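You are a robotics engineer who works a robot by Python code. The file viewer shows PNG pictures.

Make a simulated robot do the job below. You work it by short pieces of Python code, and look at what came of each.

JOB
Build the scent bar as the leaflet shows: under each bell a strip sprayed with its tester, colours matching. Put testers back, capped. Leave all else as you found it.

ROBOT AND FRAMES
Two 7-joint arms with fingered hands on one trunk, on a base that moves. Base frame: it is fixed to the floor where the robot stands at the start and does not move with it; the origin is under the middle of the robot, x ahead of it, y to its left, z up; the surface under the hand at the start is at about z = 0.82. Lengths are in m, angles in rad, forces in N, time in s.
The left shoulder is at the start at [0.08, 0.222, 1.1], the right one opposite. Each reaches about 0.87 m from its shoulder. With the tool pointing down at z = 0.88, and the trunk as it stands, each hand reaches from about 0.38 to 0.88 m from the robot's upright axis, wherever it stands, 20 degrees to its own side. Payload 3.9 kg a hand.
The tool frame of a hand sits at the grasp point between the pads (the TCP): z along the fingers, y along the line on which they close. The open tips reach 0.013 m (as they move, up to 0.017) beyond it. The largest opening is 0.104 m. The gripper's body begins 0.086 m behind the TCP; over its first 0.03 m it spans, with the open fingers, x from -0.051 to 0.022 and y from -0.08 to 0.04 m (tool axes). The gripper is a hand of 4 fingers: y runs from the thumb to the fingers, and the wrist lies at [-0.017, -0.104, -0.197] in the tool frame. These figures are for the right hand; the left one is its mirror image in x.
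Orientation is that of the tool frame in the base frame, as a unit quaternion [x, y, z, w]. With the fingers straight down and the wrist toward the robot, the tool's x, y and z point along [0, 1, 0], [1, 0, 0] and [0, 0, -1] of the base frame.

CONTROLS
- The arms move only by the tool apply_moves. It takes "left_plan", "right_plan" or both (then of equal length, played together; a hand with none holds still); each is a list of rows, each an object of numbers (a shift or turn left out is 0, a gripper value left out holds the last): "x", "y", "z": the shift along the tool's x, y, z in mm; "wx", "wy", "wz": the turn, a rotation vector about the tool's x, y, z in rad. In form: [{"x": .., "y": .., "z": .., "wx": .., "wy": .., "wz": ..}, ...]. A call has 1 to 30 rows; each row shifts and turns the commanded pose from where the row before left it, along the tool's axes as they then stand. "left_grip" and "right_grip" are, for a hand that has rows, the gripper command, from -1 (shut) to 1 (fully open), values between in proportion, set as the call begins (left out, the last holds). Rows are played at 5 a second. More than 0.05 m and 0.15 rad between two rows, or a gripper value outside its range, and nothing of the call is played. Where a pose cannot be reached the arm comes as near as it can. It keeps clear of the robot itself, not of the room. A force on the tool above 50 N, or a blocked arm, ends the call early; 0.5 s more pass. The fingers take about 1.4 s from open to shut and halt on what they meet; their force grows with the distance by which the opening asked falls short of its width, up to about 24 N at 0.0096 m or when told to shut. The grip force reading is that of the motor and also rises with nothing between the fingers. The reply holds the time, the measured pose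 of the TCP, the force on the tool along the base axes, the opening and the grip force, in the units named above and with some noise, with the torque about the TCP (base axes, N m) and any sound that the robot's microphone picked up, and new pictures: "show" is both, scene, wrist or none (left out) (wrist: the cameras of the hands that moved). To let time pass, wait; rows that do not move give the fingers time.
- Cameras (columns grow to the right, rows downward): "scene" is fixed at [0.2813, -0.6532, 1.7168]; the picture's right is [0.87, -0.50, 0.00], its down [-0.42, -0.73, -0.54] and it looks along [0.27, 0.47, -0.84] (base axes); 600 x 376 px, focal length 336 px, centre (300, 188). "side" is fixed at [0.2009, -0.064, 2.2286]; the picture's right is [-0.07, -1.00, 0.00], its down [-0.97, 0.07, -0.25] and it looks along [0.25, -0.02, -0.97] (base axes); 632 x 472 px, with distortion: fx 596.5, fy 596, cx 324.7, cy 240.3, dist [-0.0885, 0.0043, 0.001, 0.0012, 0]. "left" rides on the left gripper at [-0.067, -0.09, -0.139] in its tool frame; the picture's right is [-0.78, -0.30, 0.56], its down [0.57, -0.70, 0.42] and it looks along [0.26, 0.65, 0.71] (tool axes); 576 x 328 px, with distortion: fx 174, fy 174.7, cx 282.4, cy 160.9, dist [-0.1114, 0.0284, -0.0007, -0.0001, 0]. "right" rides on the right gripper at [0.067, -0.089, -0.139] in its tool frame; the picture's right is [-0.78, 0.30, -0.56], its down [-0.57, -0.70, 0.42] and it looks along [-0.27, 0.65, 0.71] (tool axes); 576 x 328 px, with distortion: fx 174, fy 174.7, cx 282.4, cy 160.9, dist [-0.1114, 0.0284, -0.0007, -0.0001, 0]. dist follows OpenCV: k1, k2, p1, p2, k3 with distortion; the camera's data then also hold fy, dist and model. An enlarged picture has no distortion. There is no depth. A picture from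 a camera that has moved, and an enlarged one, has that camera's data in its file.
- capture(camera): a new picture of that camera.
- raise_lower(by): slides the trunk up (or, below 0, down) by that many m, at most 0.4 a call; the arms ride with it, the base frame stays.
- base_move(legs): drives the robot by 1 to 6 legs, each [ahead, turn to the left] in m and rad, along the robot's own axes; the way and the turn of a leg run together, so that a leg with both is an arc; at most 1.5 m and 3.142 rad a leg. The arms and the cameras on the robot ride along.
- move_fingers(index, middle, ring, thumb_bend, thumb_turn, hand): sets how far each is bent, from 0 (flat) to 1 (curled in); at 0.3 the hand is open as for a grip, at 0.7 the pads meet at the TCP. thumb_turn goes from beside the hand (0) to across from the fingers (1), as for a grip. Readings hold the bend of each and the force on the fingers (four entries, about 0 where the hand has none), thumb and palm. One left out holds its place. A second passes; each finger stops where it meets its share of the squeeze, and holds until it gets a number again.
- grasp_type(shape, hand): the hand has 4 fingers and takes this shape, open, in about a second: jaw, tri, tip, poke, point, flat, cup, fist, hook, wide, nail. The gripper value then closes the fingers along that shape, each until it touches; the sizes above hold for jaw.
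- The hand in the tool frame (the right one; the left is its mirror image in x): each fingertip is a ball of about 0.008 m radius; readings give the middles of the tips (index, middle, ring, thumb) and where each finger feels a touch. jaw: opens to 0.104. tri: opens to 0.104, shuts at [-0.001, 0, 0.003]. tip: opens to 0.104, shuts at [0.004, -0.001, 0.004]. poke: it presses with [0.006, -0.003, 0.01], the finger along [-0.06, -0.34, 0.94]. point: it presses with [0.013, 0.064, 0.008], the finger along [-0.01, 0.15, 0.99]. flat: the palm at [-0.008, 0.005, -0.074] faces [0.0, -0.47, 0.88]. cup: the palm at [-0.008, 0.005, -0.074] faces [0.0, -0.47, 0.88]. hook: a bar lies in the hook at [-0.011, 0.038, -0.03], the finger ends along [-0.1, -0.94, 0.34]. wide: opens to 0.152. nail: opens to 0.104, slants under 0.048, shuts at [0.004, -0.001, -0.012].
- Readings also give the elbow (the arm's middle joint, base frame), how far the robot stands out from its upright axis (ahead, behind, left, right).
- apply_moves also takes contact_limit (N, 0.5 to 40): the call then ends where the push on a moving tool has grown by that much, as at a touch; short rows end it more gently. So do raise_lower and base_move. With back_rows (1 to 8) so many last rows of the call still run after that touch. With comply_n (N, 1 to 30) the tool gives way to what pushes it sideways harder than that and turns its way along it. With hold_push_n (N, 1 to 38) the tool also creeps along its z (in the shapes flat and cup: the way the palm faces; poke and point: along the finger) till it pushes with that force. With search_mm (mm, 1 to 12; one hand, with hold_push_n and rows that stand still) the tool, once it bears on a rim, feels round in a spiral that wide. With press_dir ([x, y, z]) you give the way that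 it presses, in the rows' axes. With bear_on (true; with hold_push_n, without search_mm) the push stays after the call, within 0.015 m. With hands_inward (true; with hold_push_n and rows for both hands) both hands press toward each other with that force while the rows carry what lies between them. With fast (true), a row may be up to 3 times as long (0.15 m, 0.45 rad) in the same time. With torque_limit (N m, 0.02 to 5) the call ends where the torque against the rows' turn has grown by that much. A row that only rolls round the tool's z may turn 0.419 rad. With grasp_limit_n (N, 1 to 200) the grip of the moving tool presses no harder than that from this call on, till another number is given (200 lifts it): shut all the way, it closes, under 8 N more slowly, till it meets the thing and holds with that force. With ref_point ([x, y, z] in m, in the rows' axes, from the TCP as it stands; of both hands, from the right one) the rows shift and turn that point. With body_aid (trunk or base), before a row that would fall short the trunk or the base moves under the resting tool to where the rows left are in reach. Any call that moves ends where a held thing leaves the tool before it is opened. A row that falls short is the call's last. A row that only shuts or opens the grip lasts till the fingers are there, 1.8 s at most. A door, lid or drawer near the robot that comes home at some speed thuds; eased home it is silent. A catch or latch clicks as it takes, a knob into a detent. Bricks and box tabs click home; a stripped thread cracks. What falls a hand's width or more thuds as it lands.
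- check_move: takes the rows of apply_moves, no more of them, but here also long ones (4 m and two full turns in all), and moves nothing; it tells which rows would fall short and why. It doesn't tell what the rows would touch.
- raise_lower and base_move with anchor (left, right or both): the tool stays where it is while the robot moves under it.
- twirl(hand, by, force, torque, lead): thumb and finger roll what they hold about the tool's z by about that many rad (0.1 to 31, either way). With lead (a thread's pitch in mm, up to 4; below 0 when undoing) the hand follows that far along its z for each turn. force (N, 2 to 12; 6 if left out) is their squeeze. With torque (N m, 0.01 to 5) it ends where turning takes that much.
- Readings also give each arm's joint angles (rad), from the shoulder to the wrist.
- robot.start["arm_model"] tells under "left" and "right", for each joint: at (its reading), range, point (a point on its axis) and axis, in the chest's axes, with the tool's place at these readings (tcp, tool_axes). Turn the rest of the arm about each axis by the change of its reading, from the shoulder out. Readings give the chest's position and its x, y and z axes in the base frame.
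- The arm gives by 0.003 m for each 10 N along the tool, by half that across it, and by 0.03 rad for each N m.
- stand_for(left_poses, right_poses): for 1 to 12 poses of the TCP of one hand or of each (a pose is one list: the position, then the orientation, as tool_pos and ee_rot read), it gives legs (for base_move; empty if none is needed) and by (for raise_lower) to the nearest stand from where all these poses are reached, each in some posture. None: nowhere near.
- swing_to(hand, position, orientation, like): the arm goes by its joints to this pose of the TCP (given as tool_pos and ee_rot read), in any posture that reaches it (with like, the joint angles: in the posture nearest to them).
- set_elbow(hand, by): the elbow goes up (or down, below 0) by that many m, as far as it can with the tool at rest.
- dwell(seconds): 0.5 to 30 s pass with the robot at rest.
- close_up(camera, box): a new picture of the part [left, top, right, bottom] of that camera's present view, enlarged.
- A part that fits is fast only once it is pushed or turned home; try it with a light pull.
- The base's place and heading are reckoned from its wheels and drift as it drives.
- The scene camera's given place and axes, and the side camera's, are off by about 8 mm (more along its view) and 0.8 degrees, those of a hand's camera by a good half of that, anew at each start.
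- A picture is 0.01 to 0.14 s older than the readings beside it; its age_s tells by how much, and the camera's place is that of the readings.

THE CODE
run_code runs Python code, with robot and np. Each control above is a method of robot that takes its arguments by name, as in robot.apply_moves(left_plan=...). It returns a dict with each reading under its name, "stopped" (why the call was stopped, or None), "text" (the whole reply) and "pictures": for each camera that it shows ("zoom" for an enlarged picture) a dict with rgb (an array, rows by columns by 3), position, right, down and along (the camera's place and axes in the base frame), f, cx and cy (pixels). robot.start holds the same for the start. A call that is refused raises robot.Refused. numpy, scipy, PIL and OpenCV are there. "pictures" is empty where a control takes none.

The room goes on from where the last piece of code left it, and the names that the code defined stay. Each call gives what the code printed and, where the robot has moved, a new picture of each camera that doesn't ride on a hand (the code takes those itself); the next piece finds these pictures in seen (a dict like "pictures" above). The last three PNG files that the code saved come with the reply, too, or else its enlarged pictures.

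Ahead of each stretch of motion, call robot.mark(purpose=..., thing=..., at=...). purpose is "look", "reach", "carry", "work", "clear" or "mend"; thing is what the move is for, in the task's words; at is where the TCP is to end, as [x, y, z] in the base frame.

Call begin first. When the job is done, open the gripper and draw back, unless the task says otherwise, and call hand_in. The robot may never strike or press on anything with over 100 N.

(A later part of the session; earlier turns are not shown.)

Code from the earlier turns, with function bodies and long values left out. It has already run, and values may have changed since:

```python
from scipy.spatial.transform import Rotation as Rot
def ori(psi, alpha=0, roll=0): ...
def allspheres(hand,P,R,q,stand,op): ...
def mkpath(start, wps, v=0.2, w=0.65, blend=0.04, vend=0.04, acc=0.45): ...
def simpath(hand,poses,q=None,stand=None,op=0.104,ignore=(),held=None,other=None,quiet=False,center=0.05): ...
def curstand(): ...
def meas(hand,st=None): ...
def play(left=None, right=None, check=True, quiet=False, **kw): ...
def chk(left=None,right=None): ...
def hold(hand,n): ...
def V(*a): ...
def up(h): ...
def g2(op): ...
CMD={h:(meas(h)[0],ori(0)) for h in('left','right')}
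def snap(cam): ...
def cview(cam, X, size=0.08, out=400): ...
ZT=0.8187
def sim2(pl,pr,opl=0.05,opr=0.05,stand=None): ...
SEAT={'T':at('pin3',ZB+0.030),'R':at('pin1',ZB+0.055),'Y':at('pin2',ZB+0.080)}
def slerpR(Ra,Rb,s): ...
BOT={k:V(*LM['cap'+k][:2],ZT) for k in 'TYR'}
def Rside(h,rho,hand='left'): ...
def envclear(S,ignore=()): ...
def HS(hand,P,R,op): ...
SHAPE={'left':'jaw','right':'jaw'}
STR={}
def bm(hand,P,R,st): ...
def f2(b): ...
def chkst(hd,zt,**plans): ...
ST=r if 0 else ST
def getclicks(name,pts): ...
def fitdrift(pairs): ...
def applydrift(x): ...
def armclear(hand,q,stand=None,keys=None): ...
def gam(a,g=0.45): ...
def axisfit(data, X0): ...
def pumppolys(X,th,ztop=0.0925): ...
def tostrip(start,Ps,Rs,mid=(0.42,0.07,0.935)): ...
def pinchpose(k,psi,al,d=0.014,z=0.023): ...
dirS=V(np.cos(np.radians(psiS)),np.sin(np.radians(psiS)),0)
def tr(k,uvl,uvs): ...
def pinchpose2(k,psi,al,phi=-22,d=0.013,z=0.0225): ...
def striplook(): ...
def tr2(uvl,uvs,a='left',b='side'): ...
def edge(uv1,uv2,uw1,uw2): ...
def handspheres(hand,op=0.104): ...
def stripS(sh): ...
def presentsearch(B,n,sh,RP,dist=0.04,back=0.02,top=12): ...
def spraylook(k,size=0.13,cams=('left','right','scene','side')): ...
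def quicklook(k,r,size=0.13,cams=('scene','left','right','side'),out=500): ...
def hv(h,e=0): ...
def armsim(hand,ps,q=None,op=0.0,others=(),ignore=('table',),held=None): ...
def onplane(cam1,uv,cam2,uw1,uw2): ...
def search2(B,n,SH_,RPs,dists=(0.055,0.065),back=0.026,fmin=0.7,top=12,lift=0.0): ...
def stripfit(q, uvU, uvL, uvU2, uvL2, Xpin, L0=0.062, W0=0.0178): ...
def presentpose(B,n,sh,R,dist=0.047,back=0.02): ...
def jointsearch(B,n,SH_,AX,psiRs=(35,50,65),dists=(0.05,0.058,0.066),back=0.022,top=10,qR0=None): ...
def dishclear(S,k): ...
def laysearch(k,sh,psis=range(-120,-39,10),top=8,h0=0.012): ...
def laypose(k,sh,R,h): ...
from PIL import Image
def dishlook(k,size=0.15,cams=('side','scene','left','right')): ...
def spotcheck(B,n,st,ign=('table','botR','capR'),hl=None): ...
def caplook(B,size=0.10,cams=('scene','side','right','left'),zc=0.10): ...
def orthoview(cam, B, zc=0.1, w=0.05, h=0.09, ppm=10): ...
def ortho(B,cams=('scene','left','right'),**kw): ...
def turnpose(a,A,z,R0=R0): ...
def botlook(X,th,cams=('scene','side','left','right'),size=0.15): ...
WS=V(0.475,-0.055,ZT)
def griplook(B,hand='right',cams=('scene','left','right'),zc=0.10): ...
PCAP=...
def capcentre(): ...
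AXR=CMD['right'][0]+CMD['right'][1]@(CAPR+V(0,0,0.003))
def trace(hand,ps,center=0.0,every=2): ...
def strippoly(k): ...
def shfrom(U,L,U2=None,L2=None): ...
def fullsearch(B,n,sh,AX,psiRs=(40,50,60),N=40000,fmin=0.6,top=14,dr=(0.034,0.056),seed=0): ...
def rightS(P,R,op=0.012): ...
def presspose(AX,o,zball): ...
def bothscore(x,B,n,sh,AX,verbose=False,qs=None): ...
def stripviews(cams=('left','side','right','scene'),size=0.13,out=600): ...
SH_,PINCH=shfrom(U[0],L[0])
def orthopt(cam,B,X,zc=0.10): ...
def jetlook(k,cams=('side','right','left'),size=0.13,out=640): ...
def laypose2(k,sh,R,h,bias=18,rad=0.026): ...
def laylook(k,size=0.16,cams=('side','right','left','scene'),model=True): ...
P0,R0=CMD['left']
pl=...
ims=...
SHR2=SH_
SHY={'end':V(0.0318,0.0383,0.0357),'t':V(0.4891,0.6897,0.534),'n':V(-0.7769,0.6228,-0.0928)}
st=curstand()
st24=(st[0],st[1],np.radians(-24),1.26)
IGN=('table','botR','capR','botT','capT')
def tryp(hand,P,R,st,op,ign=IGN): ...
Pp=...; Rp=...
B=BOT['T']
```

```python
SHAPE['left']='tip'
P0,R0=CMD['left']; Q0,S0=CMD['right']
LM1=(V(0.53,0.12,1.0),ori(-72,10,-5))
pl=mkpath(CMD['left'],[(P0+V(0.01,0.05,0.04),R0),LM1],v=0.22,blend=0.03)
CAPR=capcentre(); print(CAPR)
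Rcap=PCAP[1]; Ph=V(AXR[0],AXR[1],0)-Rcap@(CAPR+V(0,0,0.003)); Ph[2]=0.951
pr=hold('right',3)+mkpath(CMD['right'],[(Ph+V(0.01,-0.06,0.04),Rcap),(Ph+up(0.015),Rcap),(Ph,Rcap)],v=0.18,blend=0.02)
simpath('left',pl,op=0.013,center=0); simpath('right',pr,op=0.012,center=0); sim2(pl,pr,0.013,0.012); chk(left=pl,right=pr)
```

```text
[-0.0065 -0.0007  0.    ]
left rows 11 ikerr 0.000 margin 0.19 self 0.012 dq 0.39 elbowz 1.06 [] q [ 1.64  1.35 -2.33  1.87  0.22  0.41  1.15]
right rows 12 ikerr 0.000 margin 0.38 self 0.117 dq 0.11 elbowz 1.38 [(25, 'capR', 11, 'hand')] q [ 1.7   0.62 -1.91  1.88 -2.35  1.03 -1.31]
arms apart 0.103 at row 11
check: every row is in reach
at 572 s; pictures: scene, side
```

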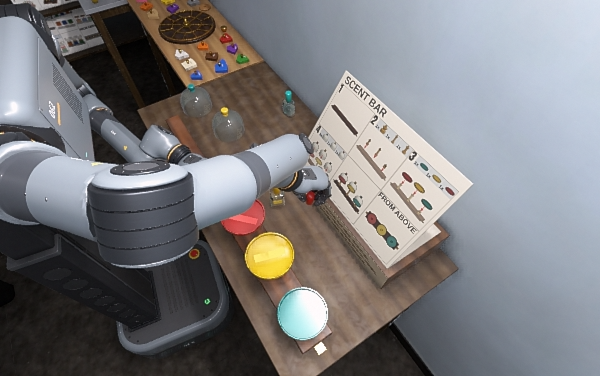

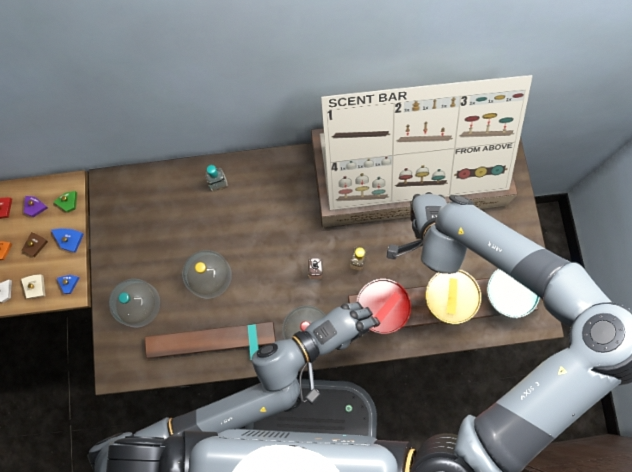

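```python
CAPR=V(-0.004,0.0002,0)
Ph=V(AXR[0],AXR[1],0)-Rcap@(CAPR+V(0,0,0.003)); Ph[2]=0.951
pr=hold('right',3)+mkpath(CMD['right'],[(Ph+V(0.01,-0.06,0.04),Rcap),(Ph+up(0.015),Rcap),(Ph,Rcap)],v=0.18,blend=0.02)
CAPL=V(0.003,-0.0005,0)
RT=ori(-72); PT=V(BOT['T'][0],BOT['T'][1],0.908)-RT@CAPL; RW=ori(-3); PW=V(WS[0],WS[1],0.908)-RW@CAPL
pl2=mkpath(pl[-1],[(PT+up(0.06),RT),(PT,RT)]); pl3=mkpath(pl2[-1],[(PT+up(0.06),RT),(V(0.58,0.05,0.97),ori(-35)),(PW+up(0.04),RW),(PW,RW)])
chk(left=pl+pl2+pl3); trace('left',pl+pl2+pl3,every=3); trace('left',pl+pl2+pl3,center=0.05,every=3)
```

```text
check: every row is in reach
0 [ 0.327 -0.149  0.986] [-0.1   0.58 -1.09  2.15 -0.41 -0.28  0.81] m 0.37 self 0.012
3 [ 0.378 -0.06   1.013] [ 0.15  1.04 -1.04  2.33 -0.09 -0.25  0.91] m 0.19 self 0.093
6 [0.46  0.037 1.006] [ 0.94  1.45 -1.61  2.21  0.34  0.04  0.89] m 0.30 self 0.186
9 [0.522 0.11  1.001] [ 1.61  1.37 -2.29  1.91  0.24  0.37  1.12] m 0.28 self 0.170
12 [0.579 0.134 0.991] [ 1.65  1.22 -2.36  1.66  0.24  0.5   1.19] m 0.21 self 0.161
15 [0.689 0.167 0.968] [ 1.55  0.88 -2.43  1.04  0.32  0.76  1.28] m 0.13 self 0.144
18 [0.704 0.172 0.908] [ 1.36  0.71 -2.43  0.74  0.4   0.84  1.24] m 0.14 self 0.136
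21 [0.686 0.154 0.968] [ 1.59  0.9  -2.43  1.16  0.31  0.62  1.35] m 0.13 self 0.144
24 [0.613 0.082 0.969] [ 1.7   1.04 -2.34  1.75  0.34 -0.06  1.56] m 0.22 self 0.148
27 [0.541 0.01  0.962] [ 1.63  0.95 -2.18  2.04  0.39 -0.69  1.89] m 0.38 self 0.144
30 [ 0.477 -0.056  0.941] [ 1.56  0.66 -2.06  2.08  0.55 -1.17  2.24] m 0.44 self 0.126
32 [ 0.475 -0.058  0.908] [ 1.5   0.6  -2.09  2.    0.5  -1.16  2.28] m 0.48 self 0.123
0 [ 0.327 -0.149  0.986] [-0.1   0.58 -1.09  2.15 -0.41 -0.28  0.81] m 0.37 self 0.012
3 [ 0.378 -0.06   1.013] [ 0.16  1.05 -1.05  2.32 -0.13 -0.24  0.95] m 0.19 self 0.093
6 [0.46  0.037 1.006] [ 0.93  1.45 -1.6   2.2   0.24  0.06  0.99] m 0.32 self 0.186
9 [0.522 0.11  1.001] [ 1.47  1.4  -2.13  1.88  0.03  0.39  1.3 ] m 0.44 self 0.174
12 [0.579 0.134 0.991] [ 1.43  1.29 -2.06  1.6  -0.12  0.53  1.45] m 0.51 self 0.170
15 [0.689 0.167 0.968] [ 1.34  0.95 -1.99  0.94 -0.18  0.81  1.52] m 0.58 self 0.152
18 [0.704 0.172 0.908] [ 1.16  0.75 -1.87  0.59 -0.22  0.9   1.45] m 0.56 self 0.138
21 [0.686 0.154 0.968] [ 1.27  0.99 -1.81  1.01 -0.43  0.73  1.74] m 0.76 self 0.156
24 [0.613 0.082 0.969] [ 1.63  1.06 -2.23  1.55 -0.7   0.14  2.56] m 0.34 self 0.151
27 [0.541 0.01  0.962] [ 1.82  0.84 -2.4   2.02  0.3  -0.59  2.15] m 0.17 self 0.129
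30 [ 0.477 -0.056  0.941] [ 1.54  0.66 -2.04  2.08  0.55 -1.18  2.22] m 0.44 self 0.126
32 [ 0.475 -0.058  0.908] [ 1.37  0.64 -1.97  1.99  0.46 -1.23  2.17] m 0.52 self 0.128
at 572 s; pictures: scene, side
```

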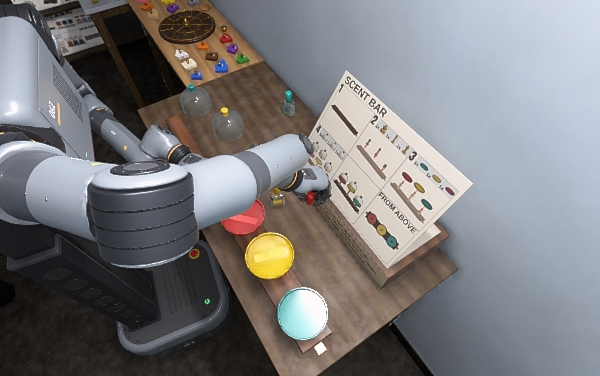

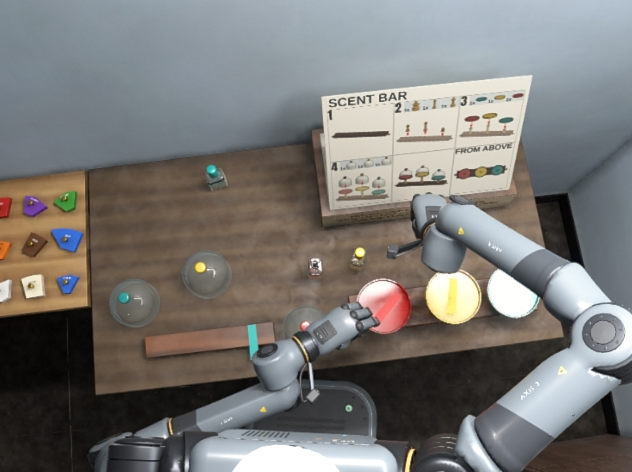

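```python
robot.mark(purpose='carry',thing='red cap',at=[float(x) for x in Ph])
r=play(left=pl,right=pr)
ortho(WS)
Pm,Rm=meas('right'); print(Pm+Rm@CAPR)
```

```text
t 574.4 stopped: None {'right_touch': [[0.0043, 0.0058, 0.0031], [-0.0106, 0.0103, 0.0042], None, [-0.0031, -0.01, 0.0018]], "left joints allow a turn about the tool's z of": [6.283, -2.793], "right joints allow a turn about the tool's z of": [5.76, -2.618]}
  left [0.5291 0.119  0.9981] dcmd [-0.9 -1.  -1.9] [ 0.2 -0.  -0.1] F [0.8, -0.1, -0.1] T [0.0, -0.02, 0.02] op 0.0128 gf 0.0 ff [0.1, 0.1, 0.0, 0.0, 0.0, 0.0] 
     q [1.531, 1.382, -2.196, 1.843, 0.044, 0.417, 1.292] elbow [0.2932, 0.4278, 1.3783] chestz 1.3124
  right [ 0.4722 -0.0531  0.9502] dcmd [-2.9 -1.2 -0.8] [-0.  -0.2  0.1] F [0.4, 0.6, 0.1] T [0.01, -0.02, -0.05] op 0.0131 gf 11.2 ff [5.3, 4.5, 0.0, 0.0, 8.0, 0.0] 
     q [1.693, 0.639, -1.911, 1.906, -2.361, 1.038, -1.306] elbow [0.3399, -0.3141, 1.3784] chestz 1.3124
scene right = [ 0.95 -0.31]
left right = [-0.99 -0.13]
right right = [-0.55 -0.83]
[ 0.4725 -0.0571  0.9504]
at 574 s; pictures: scene, side, b.png
```

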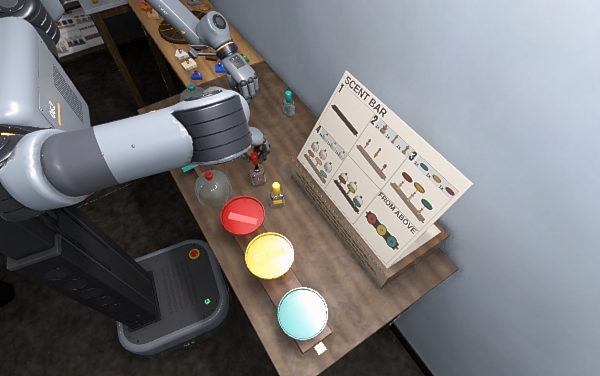

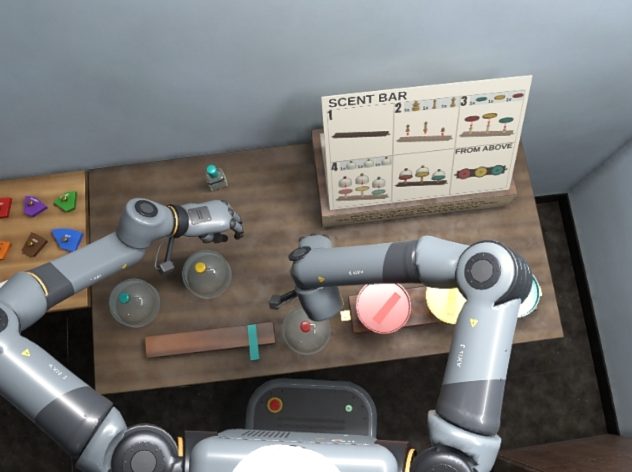

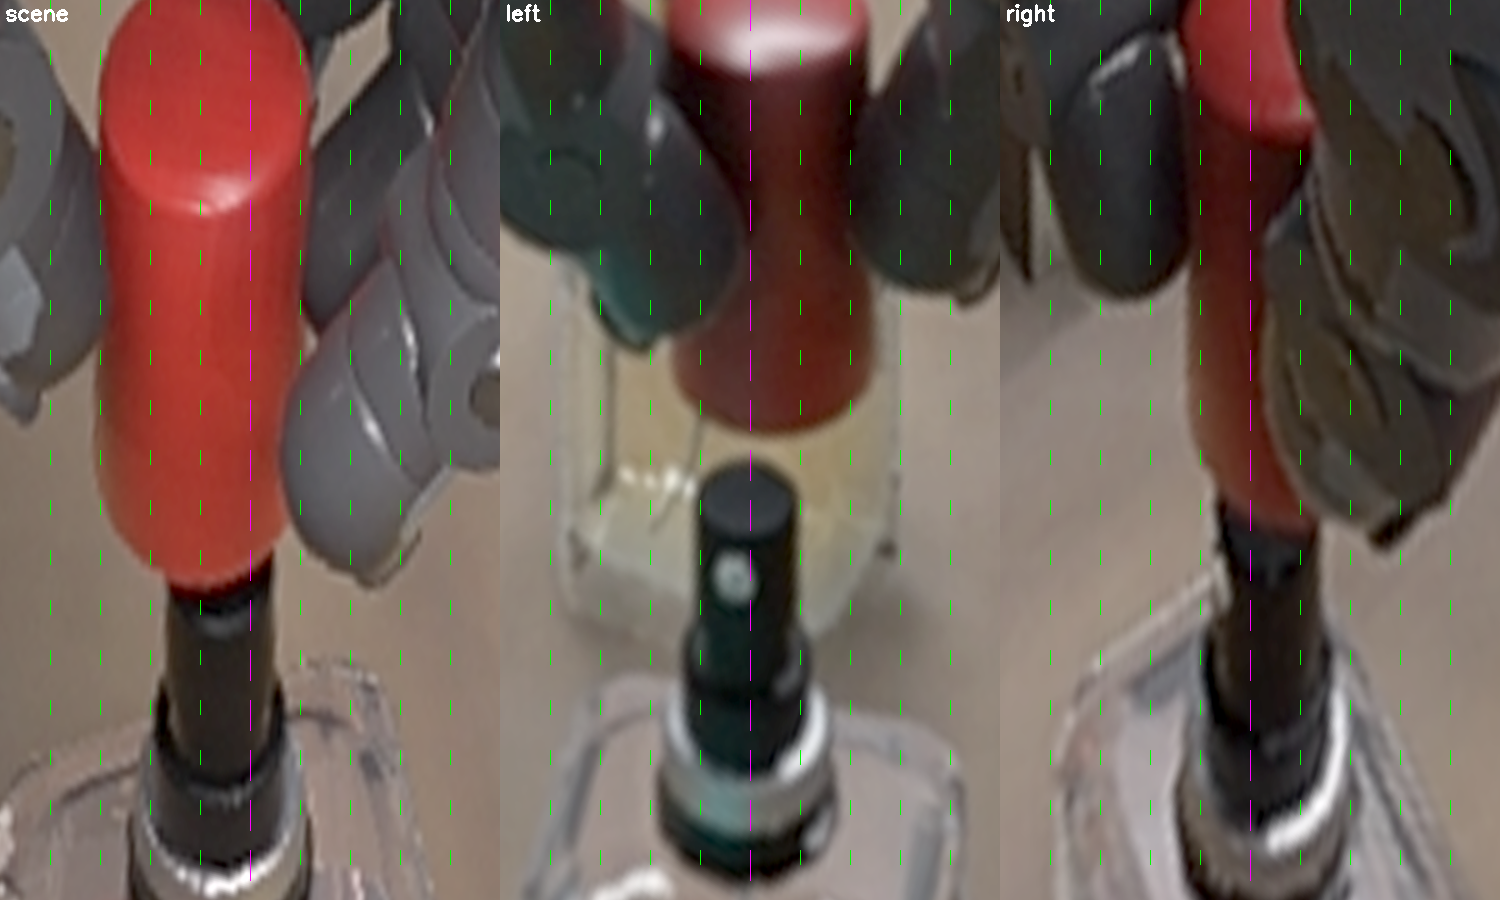

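```python
Rc2=Rot.from_rotvec([-0.012,-0.015,0]).as_matrix()@Rcap
P0=CMD['right'][0]+V(0.001,0.0002,0)
robot.mark(purpose='work',thing='red cap',at=[float(P0[0]),float(P0[1]),0.907])
r=play(right=[(P0-up(z),Rc2) for z in (0.004,0.009,0.014,0.019,0.024,0.028,0.031)],contact_limit=5)
ortho(WS,zc=0.085)
```

```text
t 576.2 stopped: None {'right_touch': [[0.0043, 0.0053, 0.0033], [-0.0101, 0.0096, 0.0045], None, [-0.0027, -0.0105, 0.0013]], "right joints allow a turn about the tool's z of": [5.76, -2.443]}
  right [ 0.4753 -0.052   0.92  ] dcmd [-0.8 -0.3  0. ] [-0.5 -0.1  0.2] F [0.4, 0.3, -0.4] T [-0.01, 0.01, 0.01] op 0.0131 gf 11.0 ff [5.2, 4.6, 0.0, 0.0, 8.1, 0.0] 
     q [1.632, 0.571, -1.934, 1.843, -2.436, 1.051, -1.267] elbow [0.3442, -0.3009, 1.3548] chestz 1.3124
scene right = [ 0.95 -0.31]
left right = [-0.99 -0.13]
right right = [-0.56 -0.83]
at 576 s; pictures: scene, side, b.png
```

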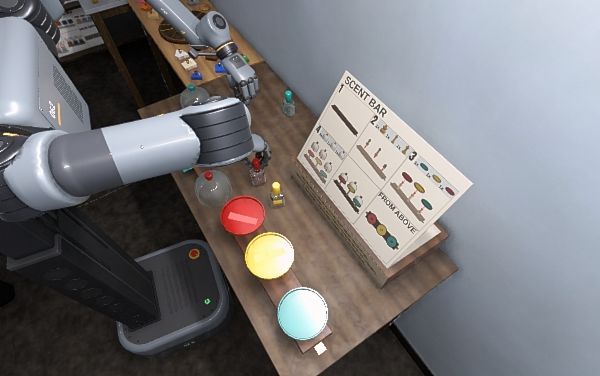

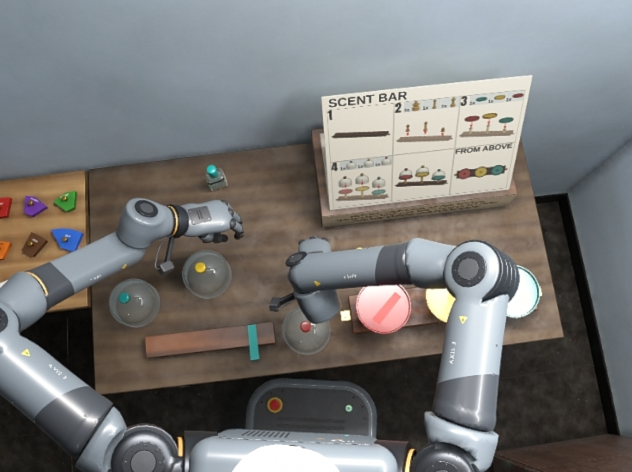

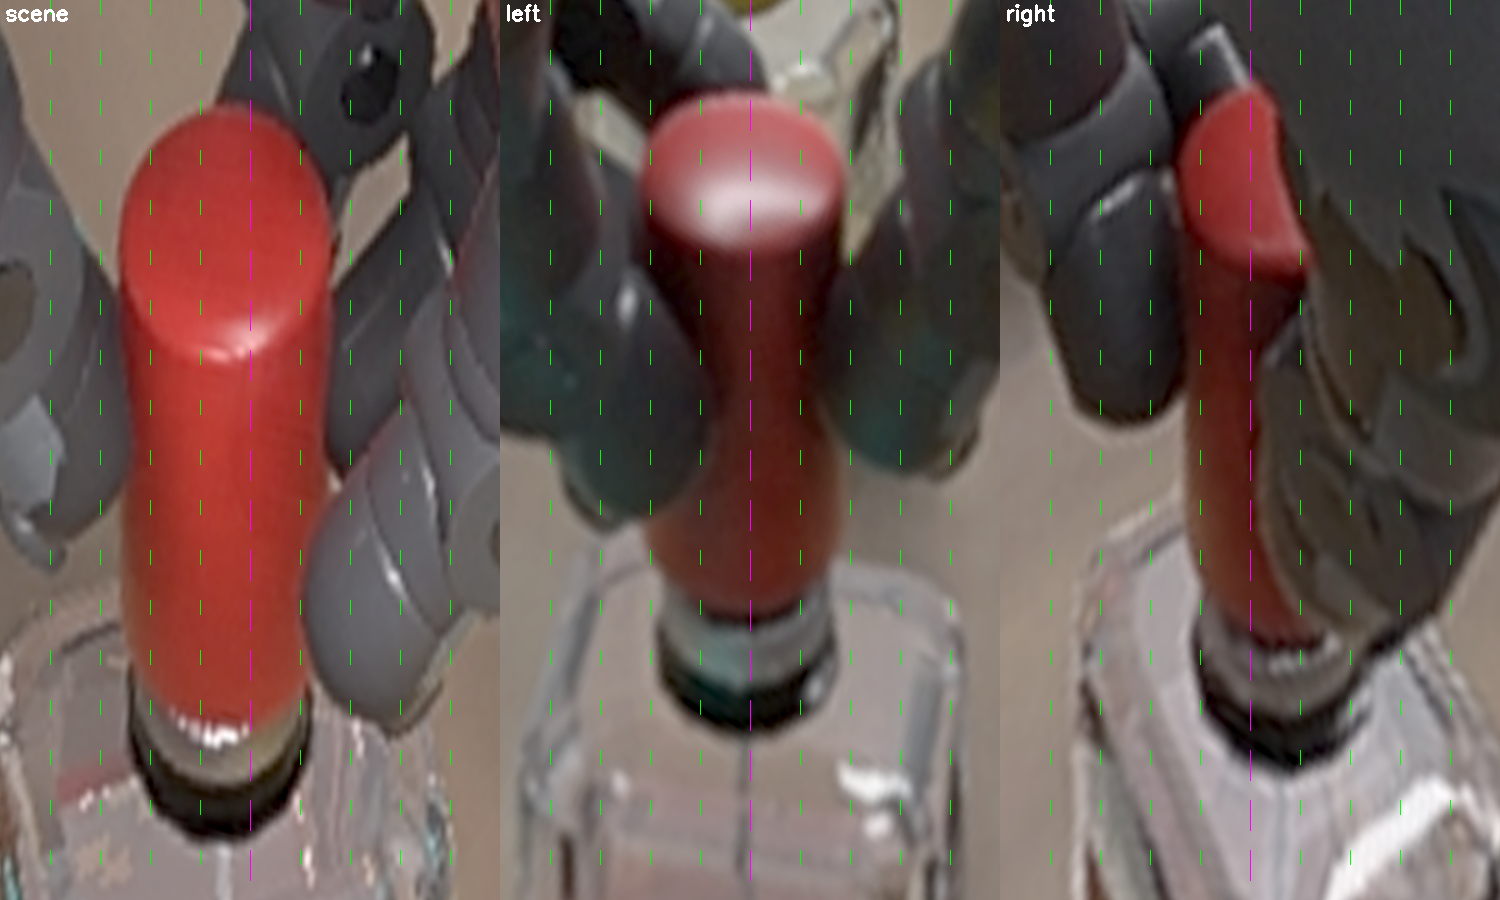

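```python
P1=CMD['right'][0]+V(-0.0004,0,0)
r=play(right=[(P1-up(z),Rc2) for z in (0.003,0.006,0.009,0.012,0.015,0.017,0.019,0.0205)],contact_limit=14)
ortho(WS,zc=0.085)
```

```text
t 578.3 stopped: None {'right_touch': [[0.0021, 0.0044, 0.0025], [-0.0099, 0.0115, 0.0022], None, [-0.0027, -0.0096, 0.0026]], "right joints allow a turn about the tool's z of": [2.094, -2.443]}
  right [ 0.4751 -0.0506  0.9053] dcmd [-0.6  1.1  5.8] [-0.3 -0.5  0.1] F [0.5, 0.0, 11.9] T [-0.07, 0.02, 0.02] op 0.014 gf 10.4 ff [2.8, 8.0, 0.1, 0.1, 9.4, 0.0] 
     q [1.602, 0.546, -1.943, 1.812, -2.47, 1.045, -1.25] elbow [0.349, -0.2954, 1.3442] chestz 1.3128
scene right = [ 0.95 -0.31]
left right = [-0.99 -0.14]
right right = [-0.58 -0.82]
at 578 s; pictures: scene, side, b.png
```

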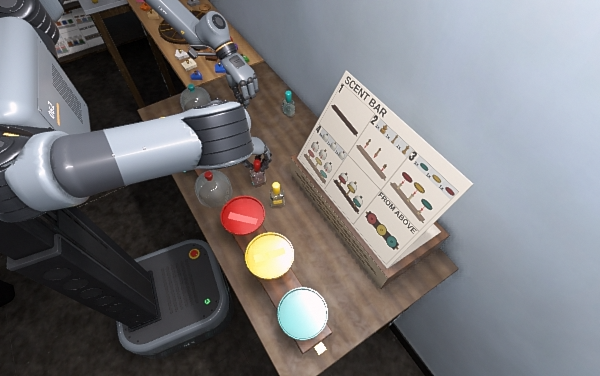

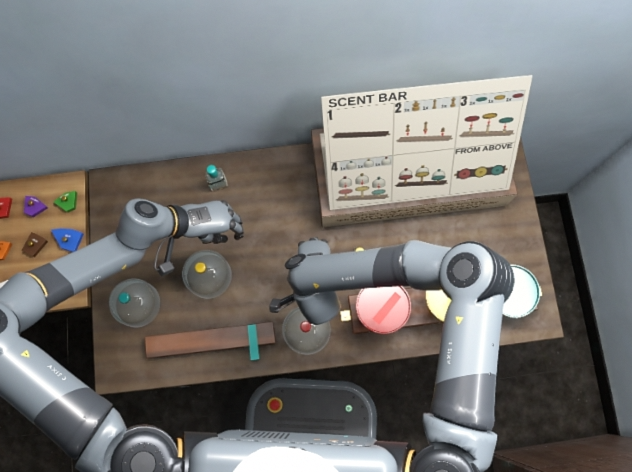

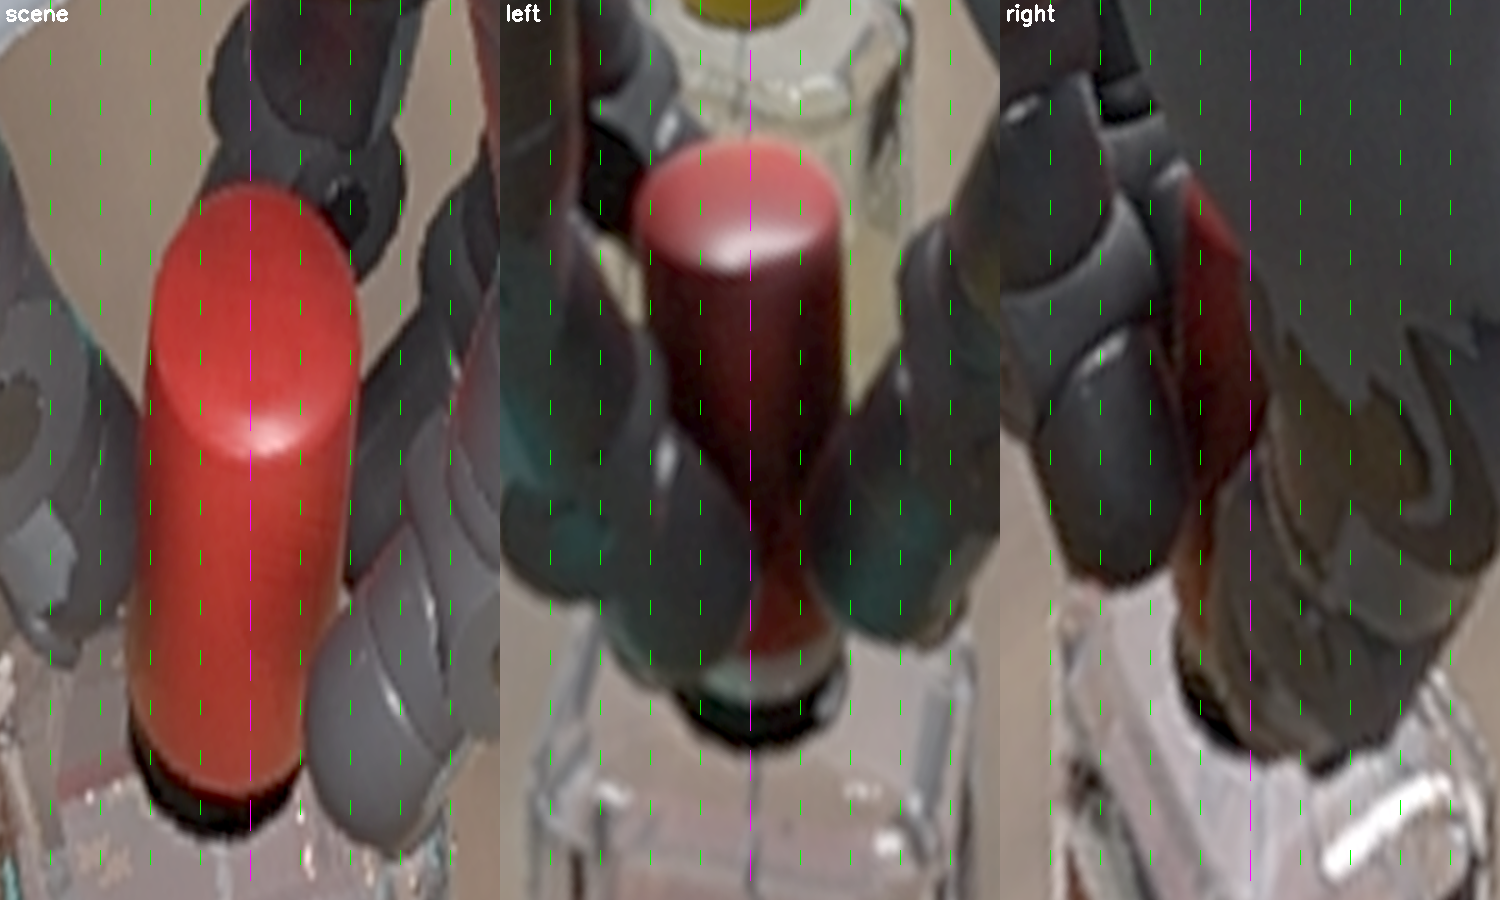

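```python
P2=CMD['right'][0].copy()
robot.mark(purpose='mend',thing='red cap',at=[float(x) for x in P2+up(0.01)])
r=play(right=[(P2+up(z),Rc2) for z in (0.004,0.008,0.0105)])
ortho(WS,zc=0.085)
print(ST['right_fingertips'])
```

```text
t 579.1 stopped: None {'right_touch': [[0.0022, 0.0037, 0.0027], [-0.0097, 0.0107, 0.0028], None, [-0.0026, -0.0082, 0.0029]], "right joints allow a turn about the tool's z of": [5.76, -2.443]}
  right [ 0.4742 -0.0518  0.91  ] dcmd [-1.5 -0.1  0. ] [-0.5 -0.1  0.1] F [-0.3, 0.4, -0.3] T [0.02, 0.01, -0.01] op 0.0131 gf 11.2 ff [2.5, 7.4, 0.1, 0.1, 7.2, 0.1] 
     q [1.613, 0.559, -1.941, 1.827, -2.456, 1.047, -1.257] elbow [0.3466, -0.3005, 1.3483] chestz 1.3128
scene right = [ 0.95 -0.31]
left right = [-0.99 -0.14]
right right = [-0.57 -0.82]
[[0.0073, 0.0064, 0.0033], [-0.0112, 0.0165, 0.0044], [-0.03, 0.0054, -0.0003], [-0.0017, -0.0145, 0.0021]]
at 579 s; pictures: scene, side, b.png
```

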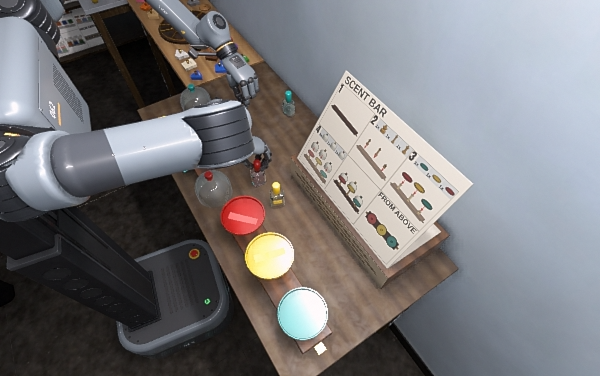

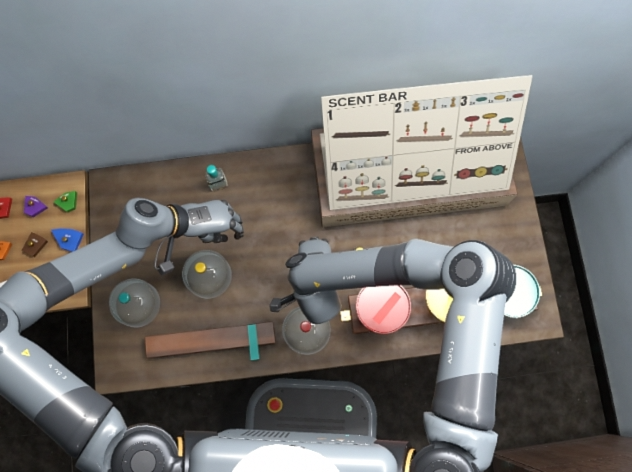

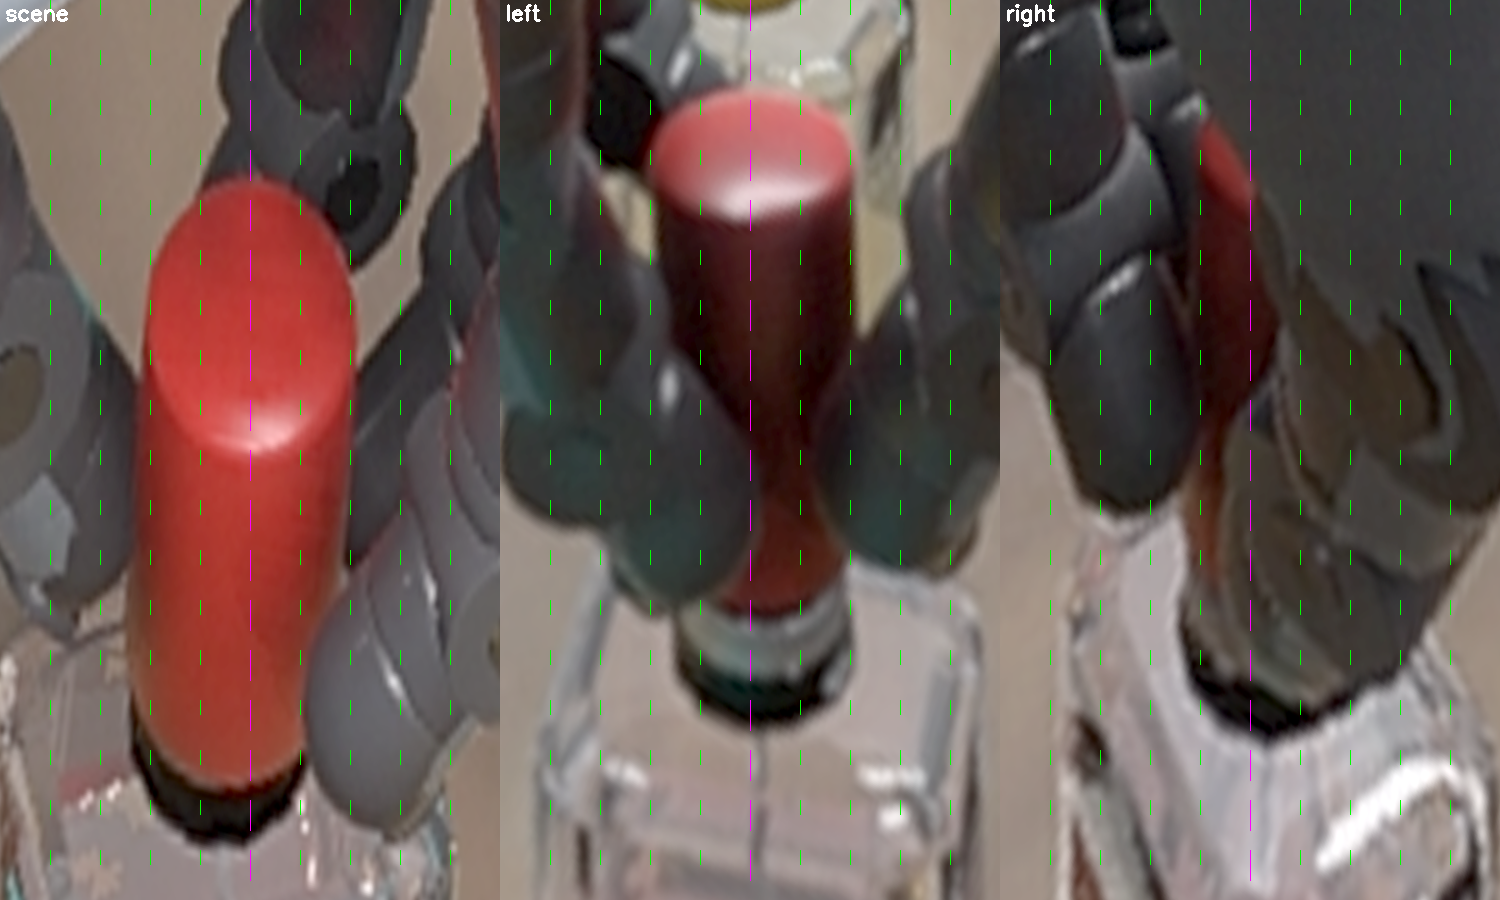

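```python
P2,R2=CMD['right']; M=P2+R2@V(-0.005,0.001,0.018)
Q=Rot.from_rotvec([-0.083,-0.033,0]).as_matrix(); R3=Q@R2; P3=M+V(-0.0006,0.001,0.0005)+Q@(P2-M)
r=play(right=[((P2+P3)/2,slerpR(R2,R3,0.5)),(P3,R3)],right_grip=-1,grasp_limit_n=16)
ortho(WS,zc=0.085)
```

```text
t 580.0 stopped: None {'right_touch': [[0.0012, 0.0025, 0.003], [-0.0102, 0.0118, 0.0035], None, [-0.0046, -0.0088, 0.0033]], "right joints allow a turn about the tool's z of": [1.745, -2.269]}
  right [ 0.4733 -0.0494  0.9095] dcmd [-1.2 -0.1 -0.4] [-0.3 -0.   0.1] F [0.6, -0.3, -0.7] T [0.0, -0.01, -0.04] op 0.0108 gf 15.8 ff [2.1, 10.9, 0.0, 0.1, 10.4, 0.0] 
     q [1.623, 0.487, -1.944, 1.806, -2.45, 1.143, -1.265] elbow [0.3545, -0.2786, 1.345] chestz 1.3129
scene right = [ 0.95 -0.31]
left right = [-0.99 -0.14]
right right = [-0.61 -0.79]
at 580 s; pictures: scene, side, b.png
```

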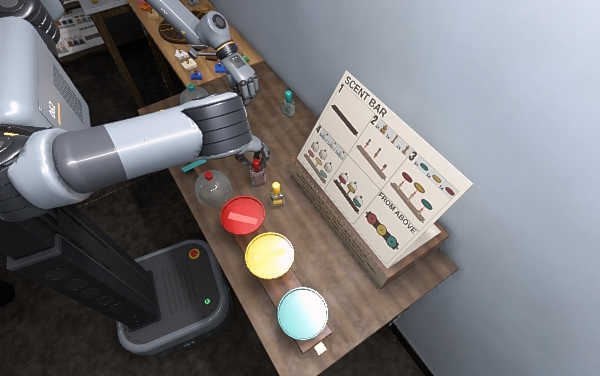

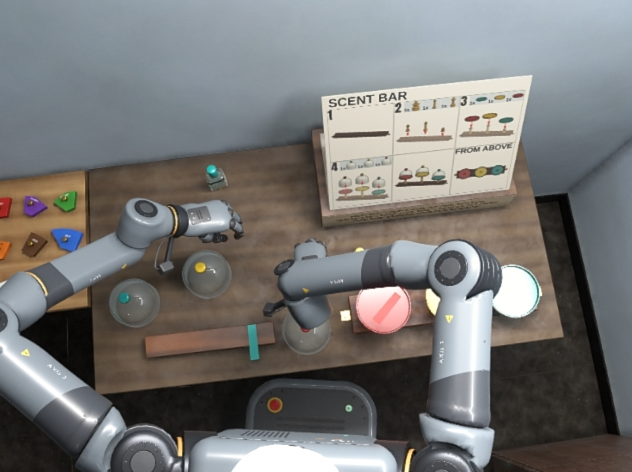

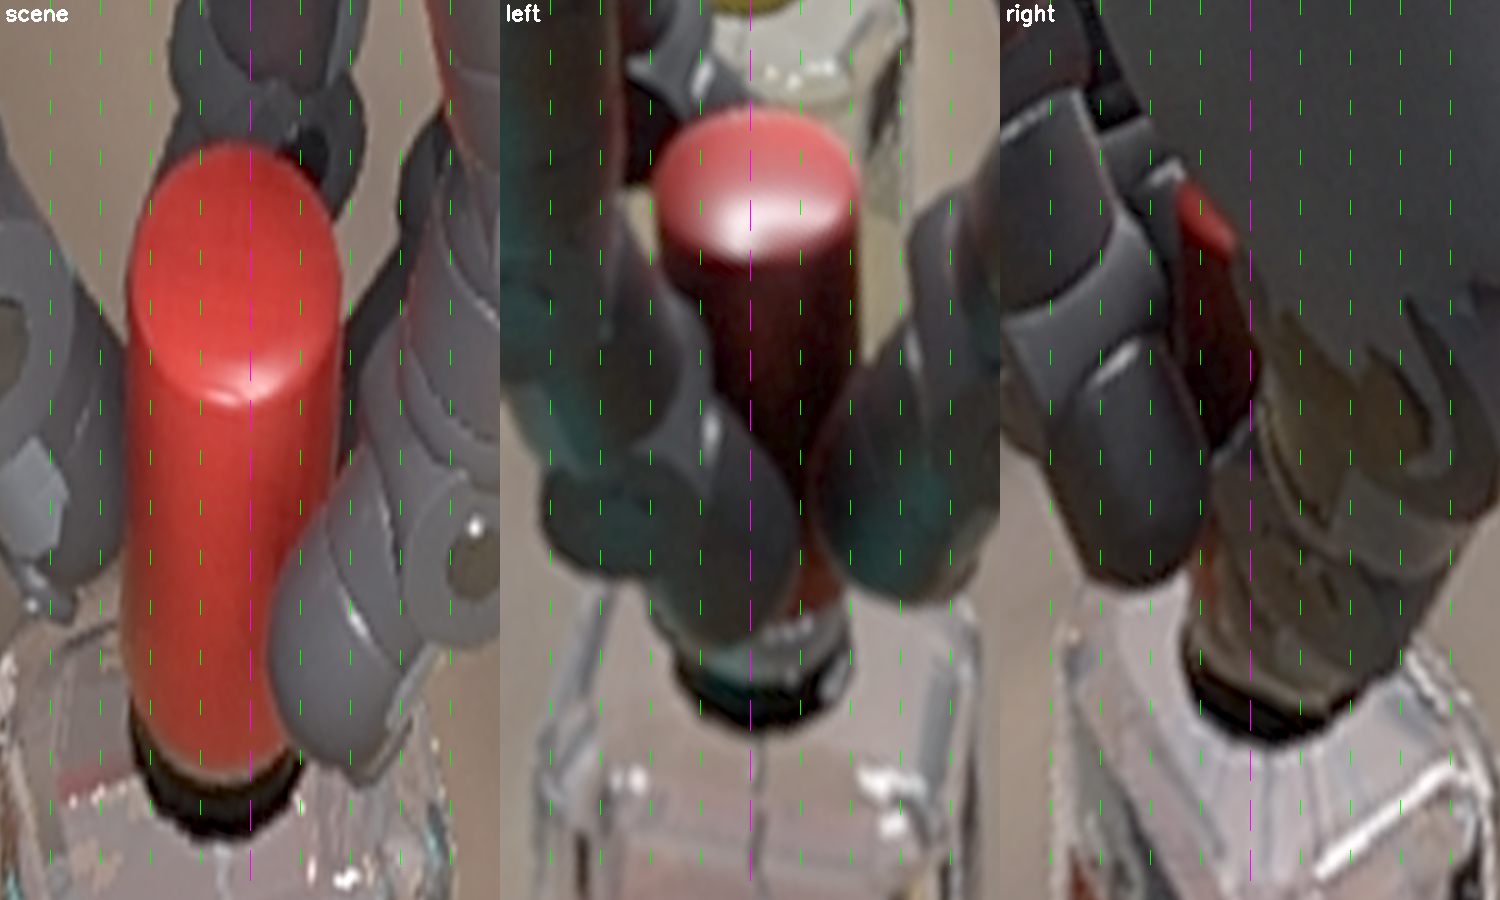

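```python
P2,R2=CMD['right']; M=P2+R2@V(-0.0085,0.001,0.018)
Q=Rot.from_rotvec([0.003,-0.022,0]).as_matrix(); R3=Q@R2; P3=M+V(0.0,0.0019,0.0)+Q@(P2-M)
robot.mark(purpose='work',thing='red cap',at=[float(x) for x in P3-up(0.009)])
r=play(right=[(P3,R3)]+[(P3-up(z),R3) for z in (0.0015,0.003,0.0045,0.006,0.0075)],contact_limit=4)
ortho(WS,zc=0.085)
```

```text
t 581.2 stopped: stopped in row 4 (right hand): the force on the tool changed by as much as was asked; the commanded pose now lies on the row's line, as far along as the tool got {'right_touch': [None, [-0.0112, 0.0068, 0.0051], [-0.0241, 0.0004, -0.0008], [-0.0056, -0.0109, 0.0069]], "right joints allow a turn about the tool's z of": [1.745, -2.443], 'stopped in row 4 (right hand)': "the force on the tool changed by as much as was asked; the commanded pose now lies on the row's line, as far along as the tool got"}
  right [ 0.4726 -0.0492  0.9112] dcmd [-1.6 -1.8  8.9] [-0.5  0.   0.3] F [0.6, -0.4, 2.5] T [-0.06, 0.05, 0.03] op 0.0047 gf 15.9 ff [0.0, 8.2, 0.3, 0.0, 18.1, 0.1] 
     q [1.625, 0.48, -1.944, 1.813, -2.468, 1.161, -1.248] elbow [0.3524, -0.2773, 1.3456] chestz 1.3128
scene right = [ 0.95 -0.31]
left right = [-0.99 -0.14]
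right right = [-0.61 -0.79]
at 581 s; pictures: scene, side, b.png
```

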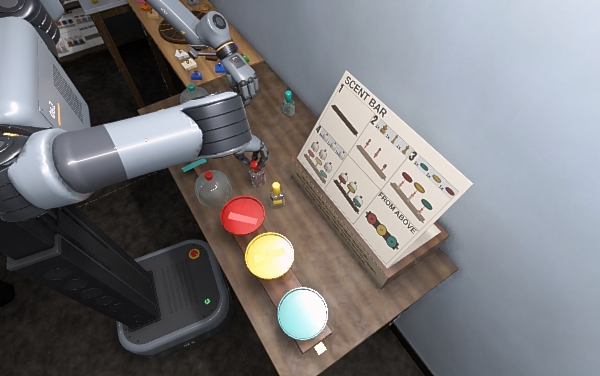

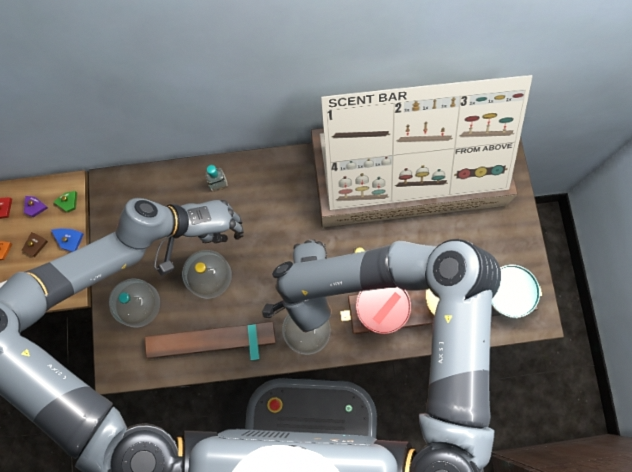

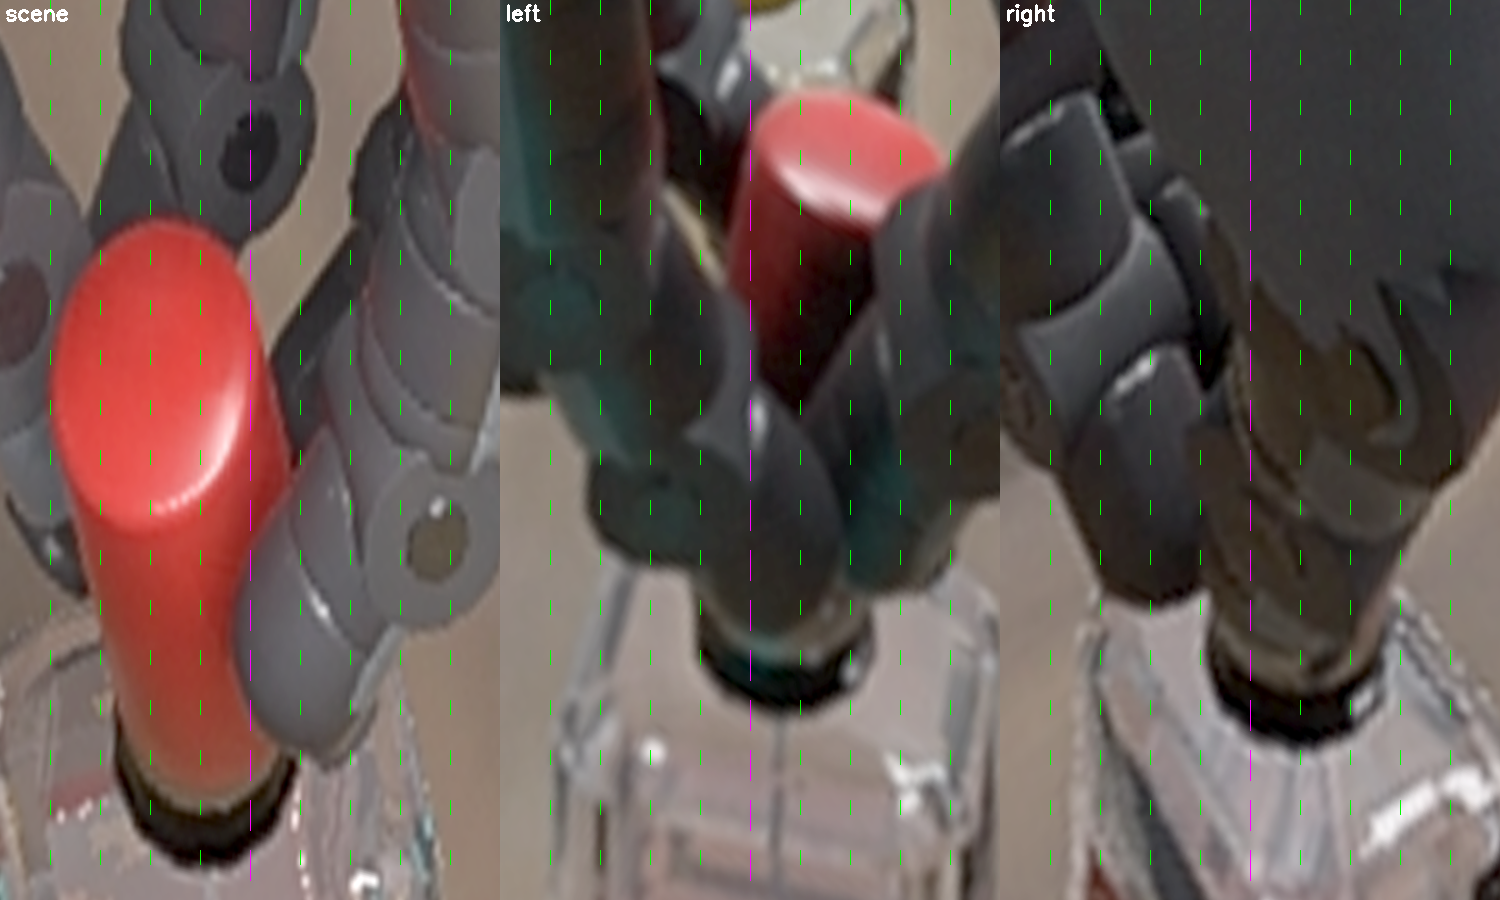

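```python
Pm,Rm=meas('right'); CMD['right']=(Pm+V(0.001,0.001,-0.0005),R3)
robot.mark(purpose='mend',thing='red cap',at=[float(x) for x in CMD['right'][0]])
r=play(right=hold('right',3),right_grip=g2(0.042),grasp_limit_n=9)
ortho(WS,zc=0.085)
print(ST['right_fingertips'])
```

```text
t 583.0 stopped: None {'left_mean force': [0.14, -0.16, 0.05], 'right_mean force': [-0.05, -0.1, 0.49], "right joints allow a turn about the tool's z of": [1.745, -2.443]}
  right [ 0.4738 -0.0486  0.9103] dcmd [ 0.2 -0.4 -0.4] [-0.4  0.   0.3] F [0.0, 0.0, -0.4] T [0.0, 0.01, 0.0] op 0.0406 gf 0.2 ff [0.1, 0.1, 0.0, 0.1, 0.0, 0.0] 
     q [1.623, 0.48, -1.946, 1.813, -2.471, 1.161, -1.244] elbow [0.3498, -0.2777, 1.3434] chestz 1.3129
scene right = [ 0.95 -0.31]
left right = [-0.99 -0.14]
right right = [-0.61 -0.79]
[[0.0086, 0.0291, 0.0036], [-0.0113, 0.0281, 0.0036], [-0.0315, 0.0287, 0.0012], [0.0005, -0.03, 0.0026]]
at 583 s; pictures: scene, side, b.png
```

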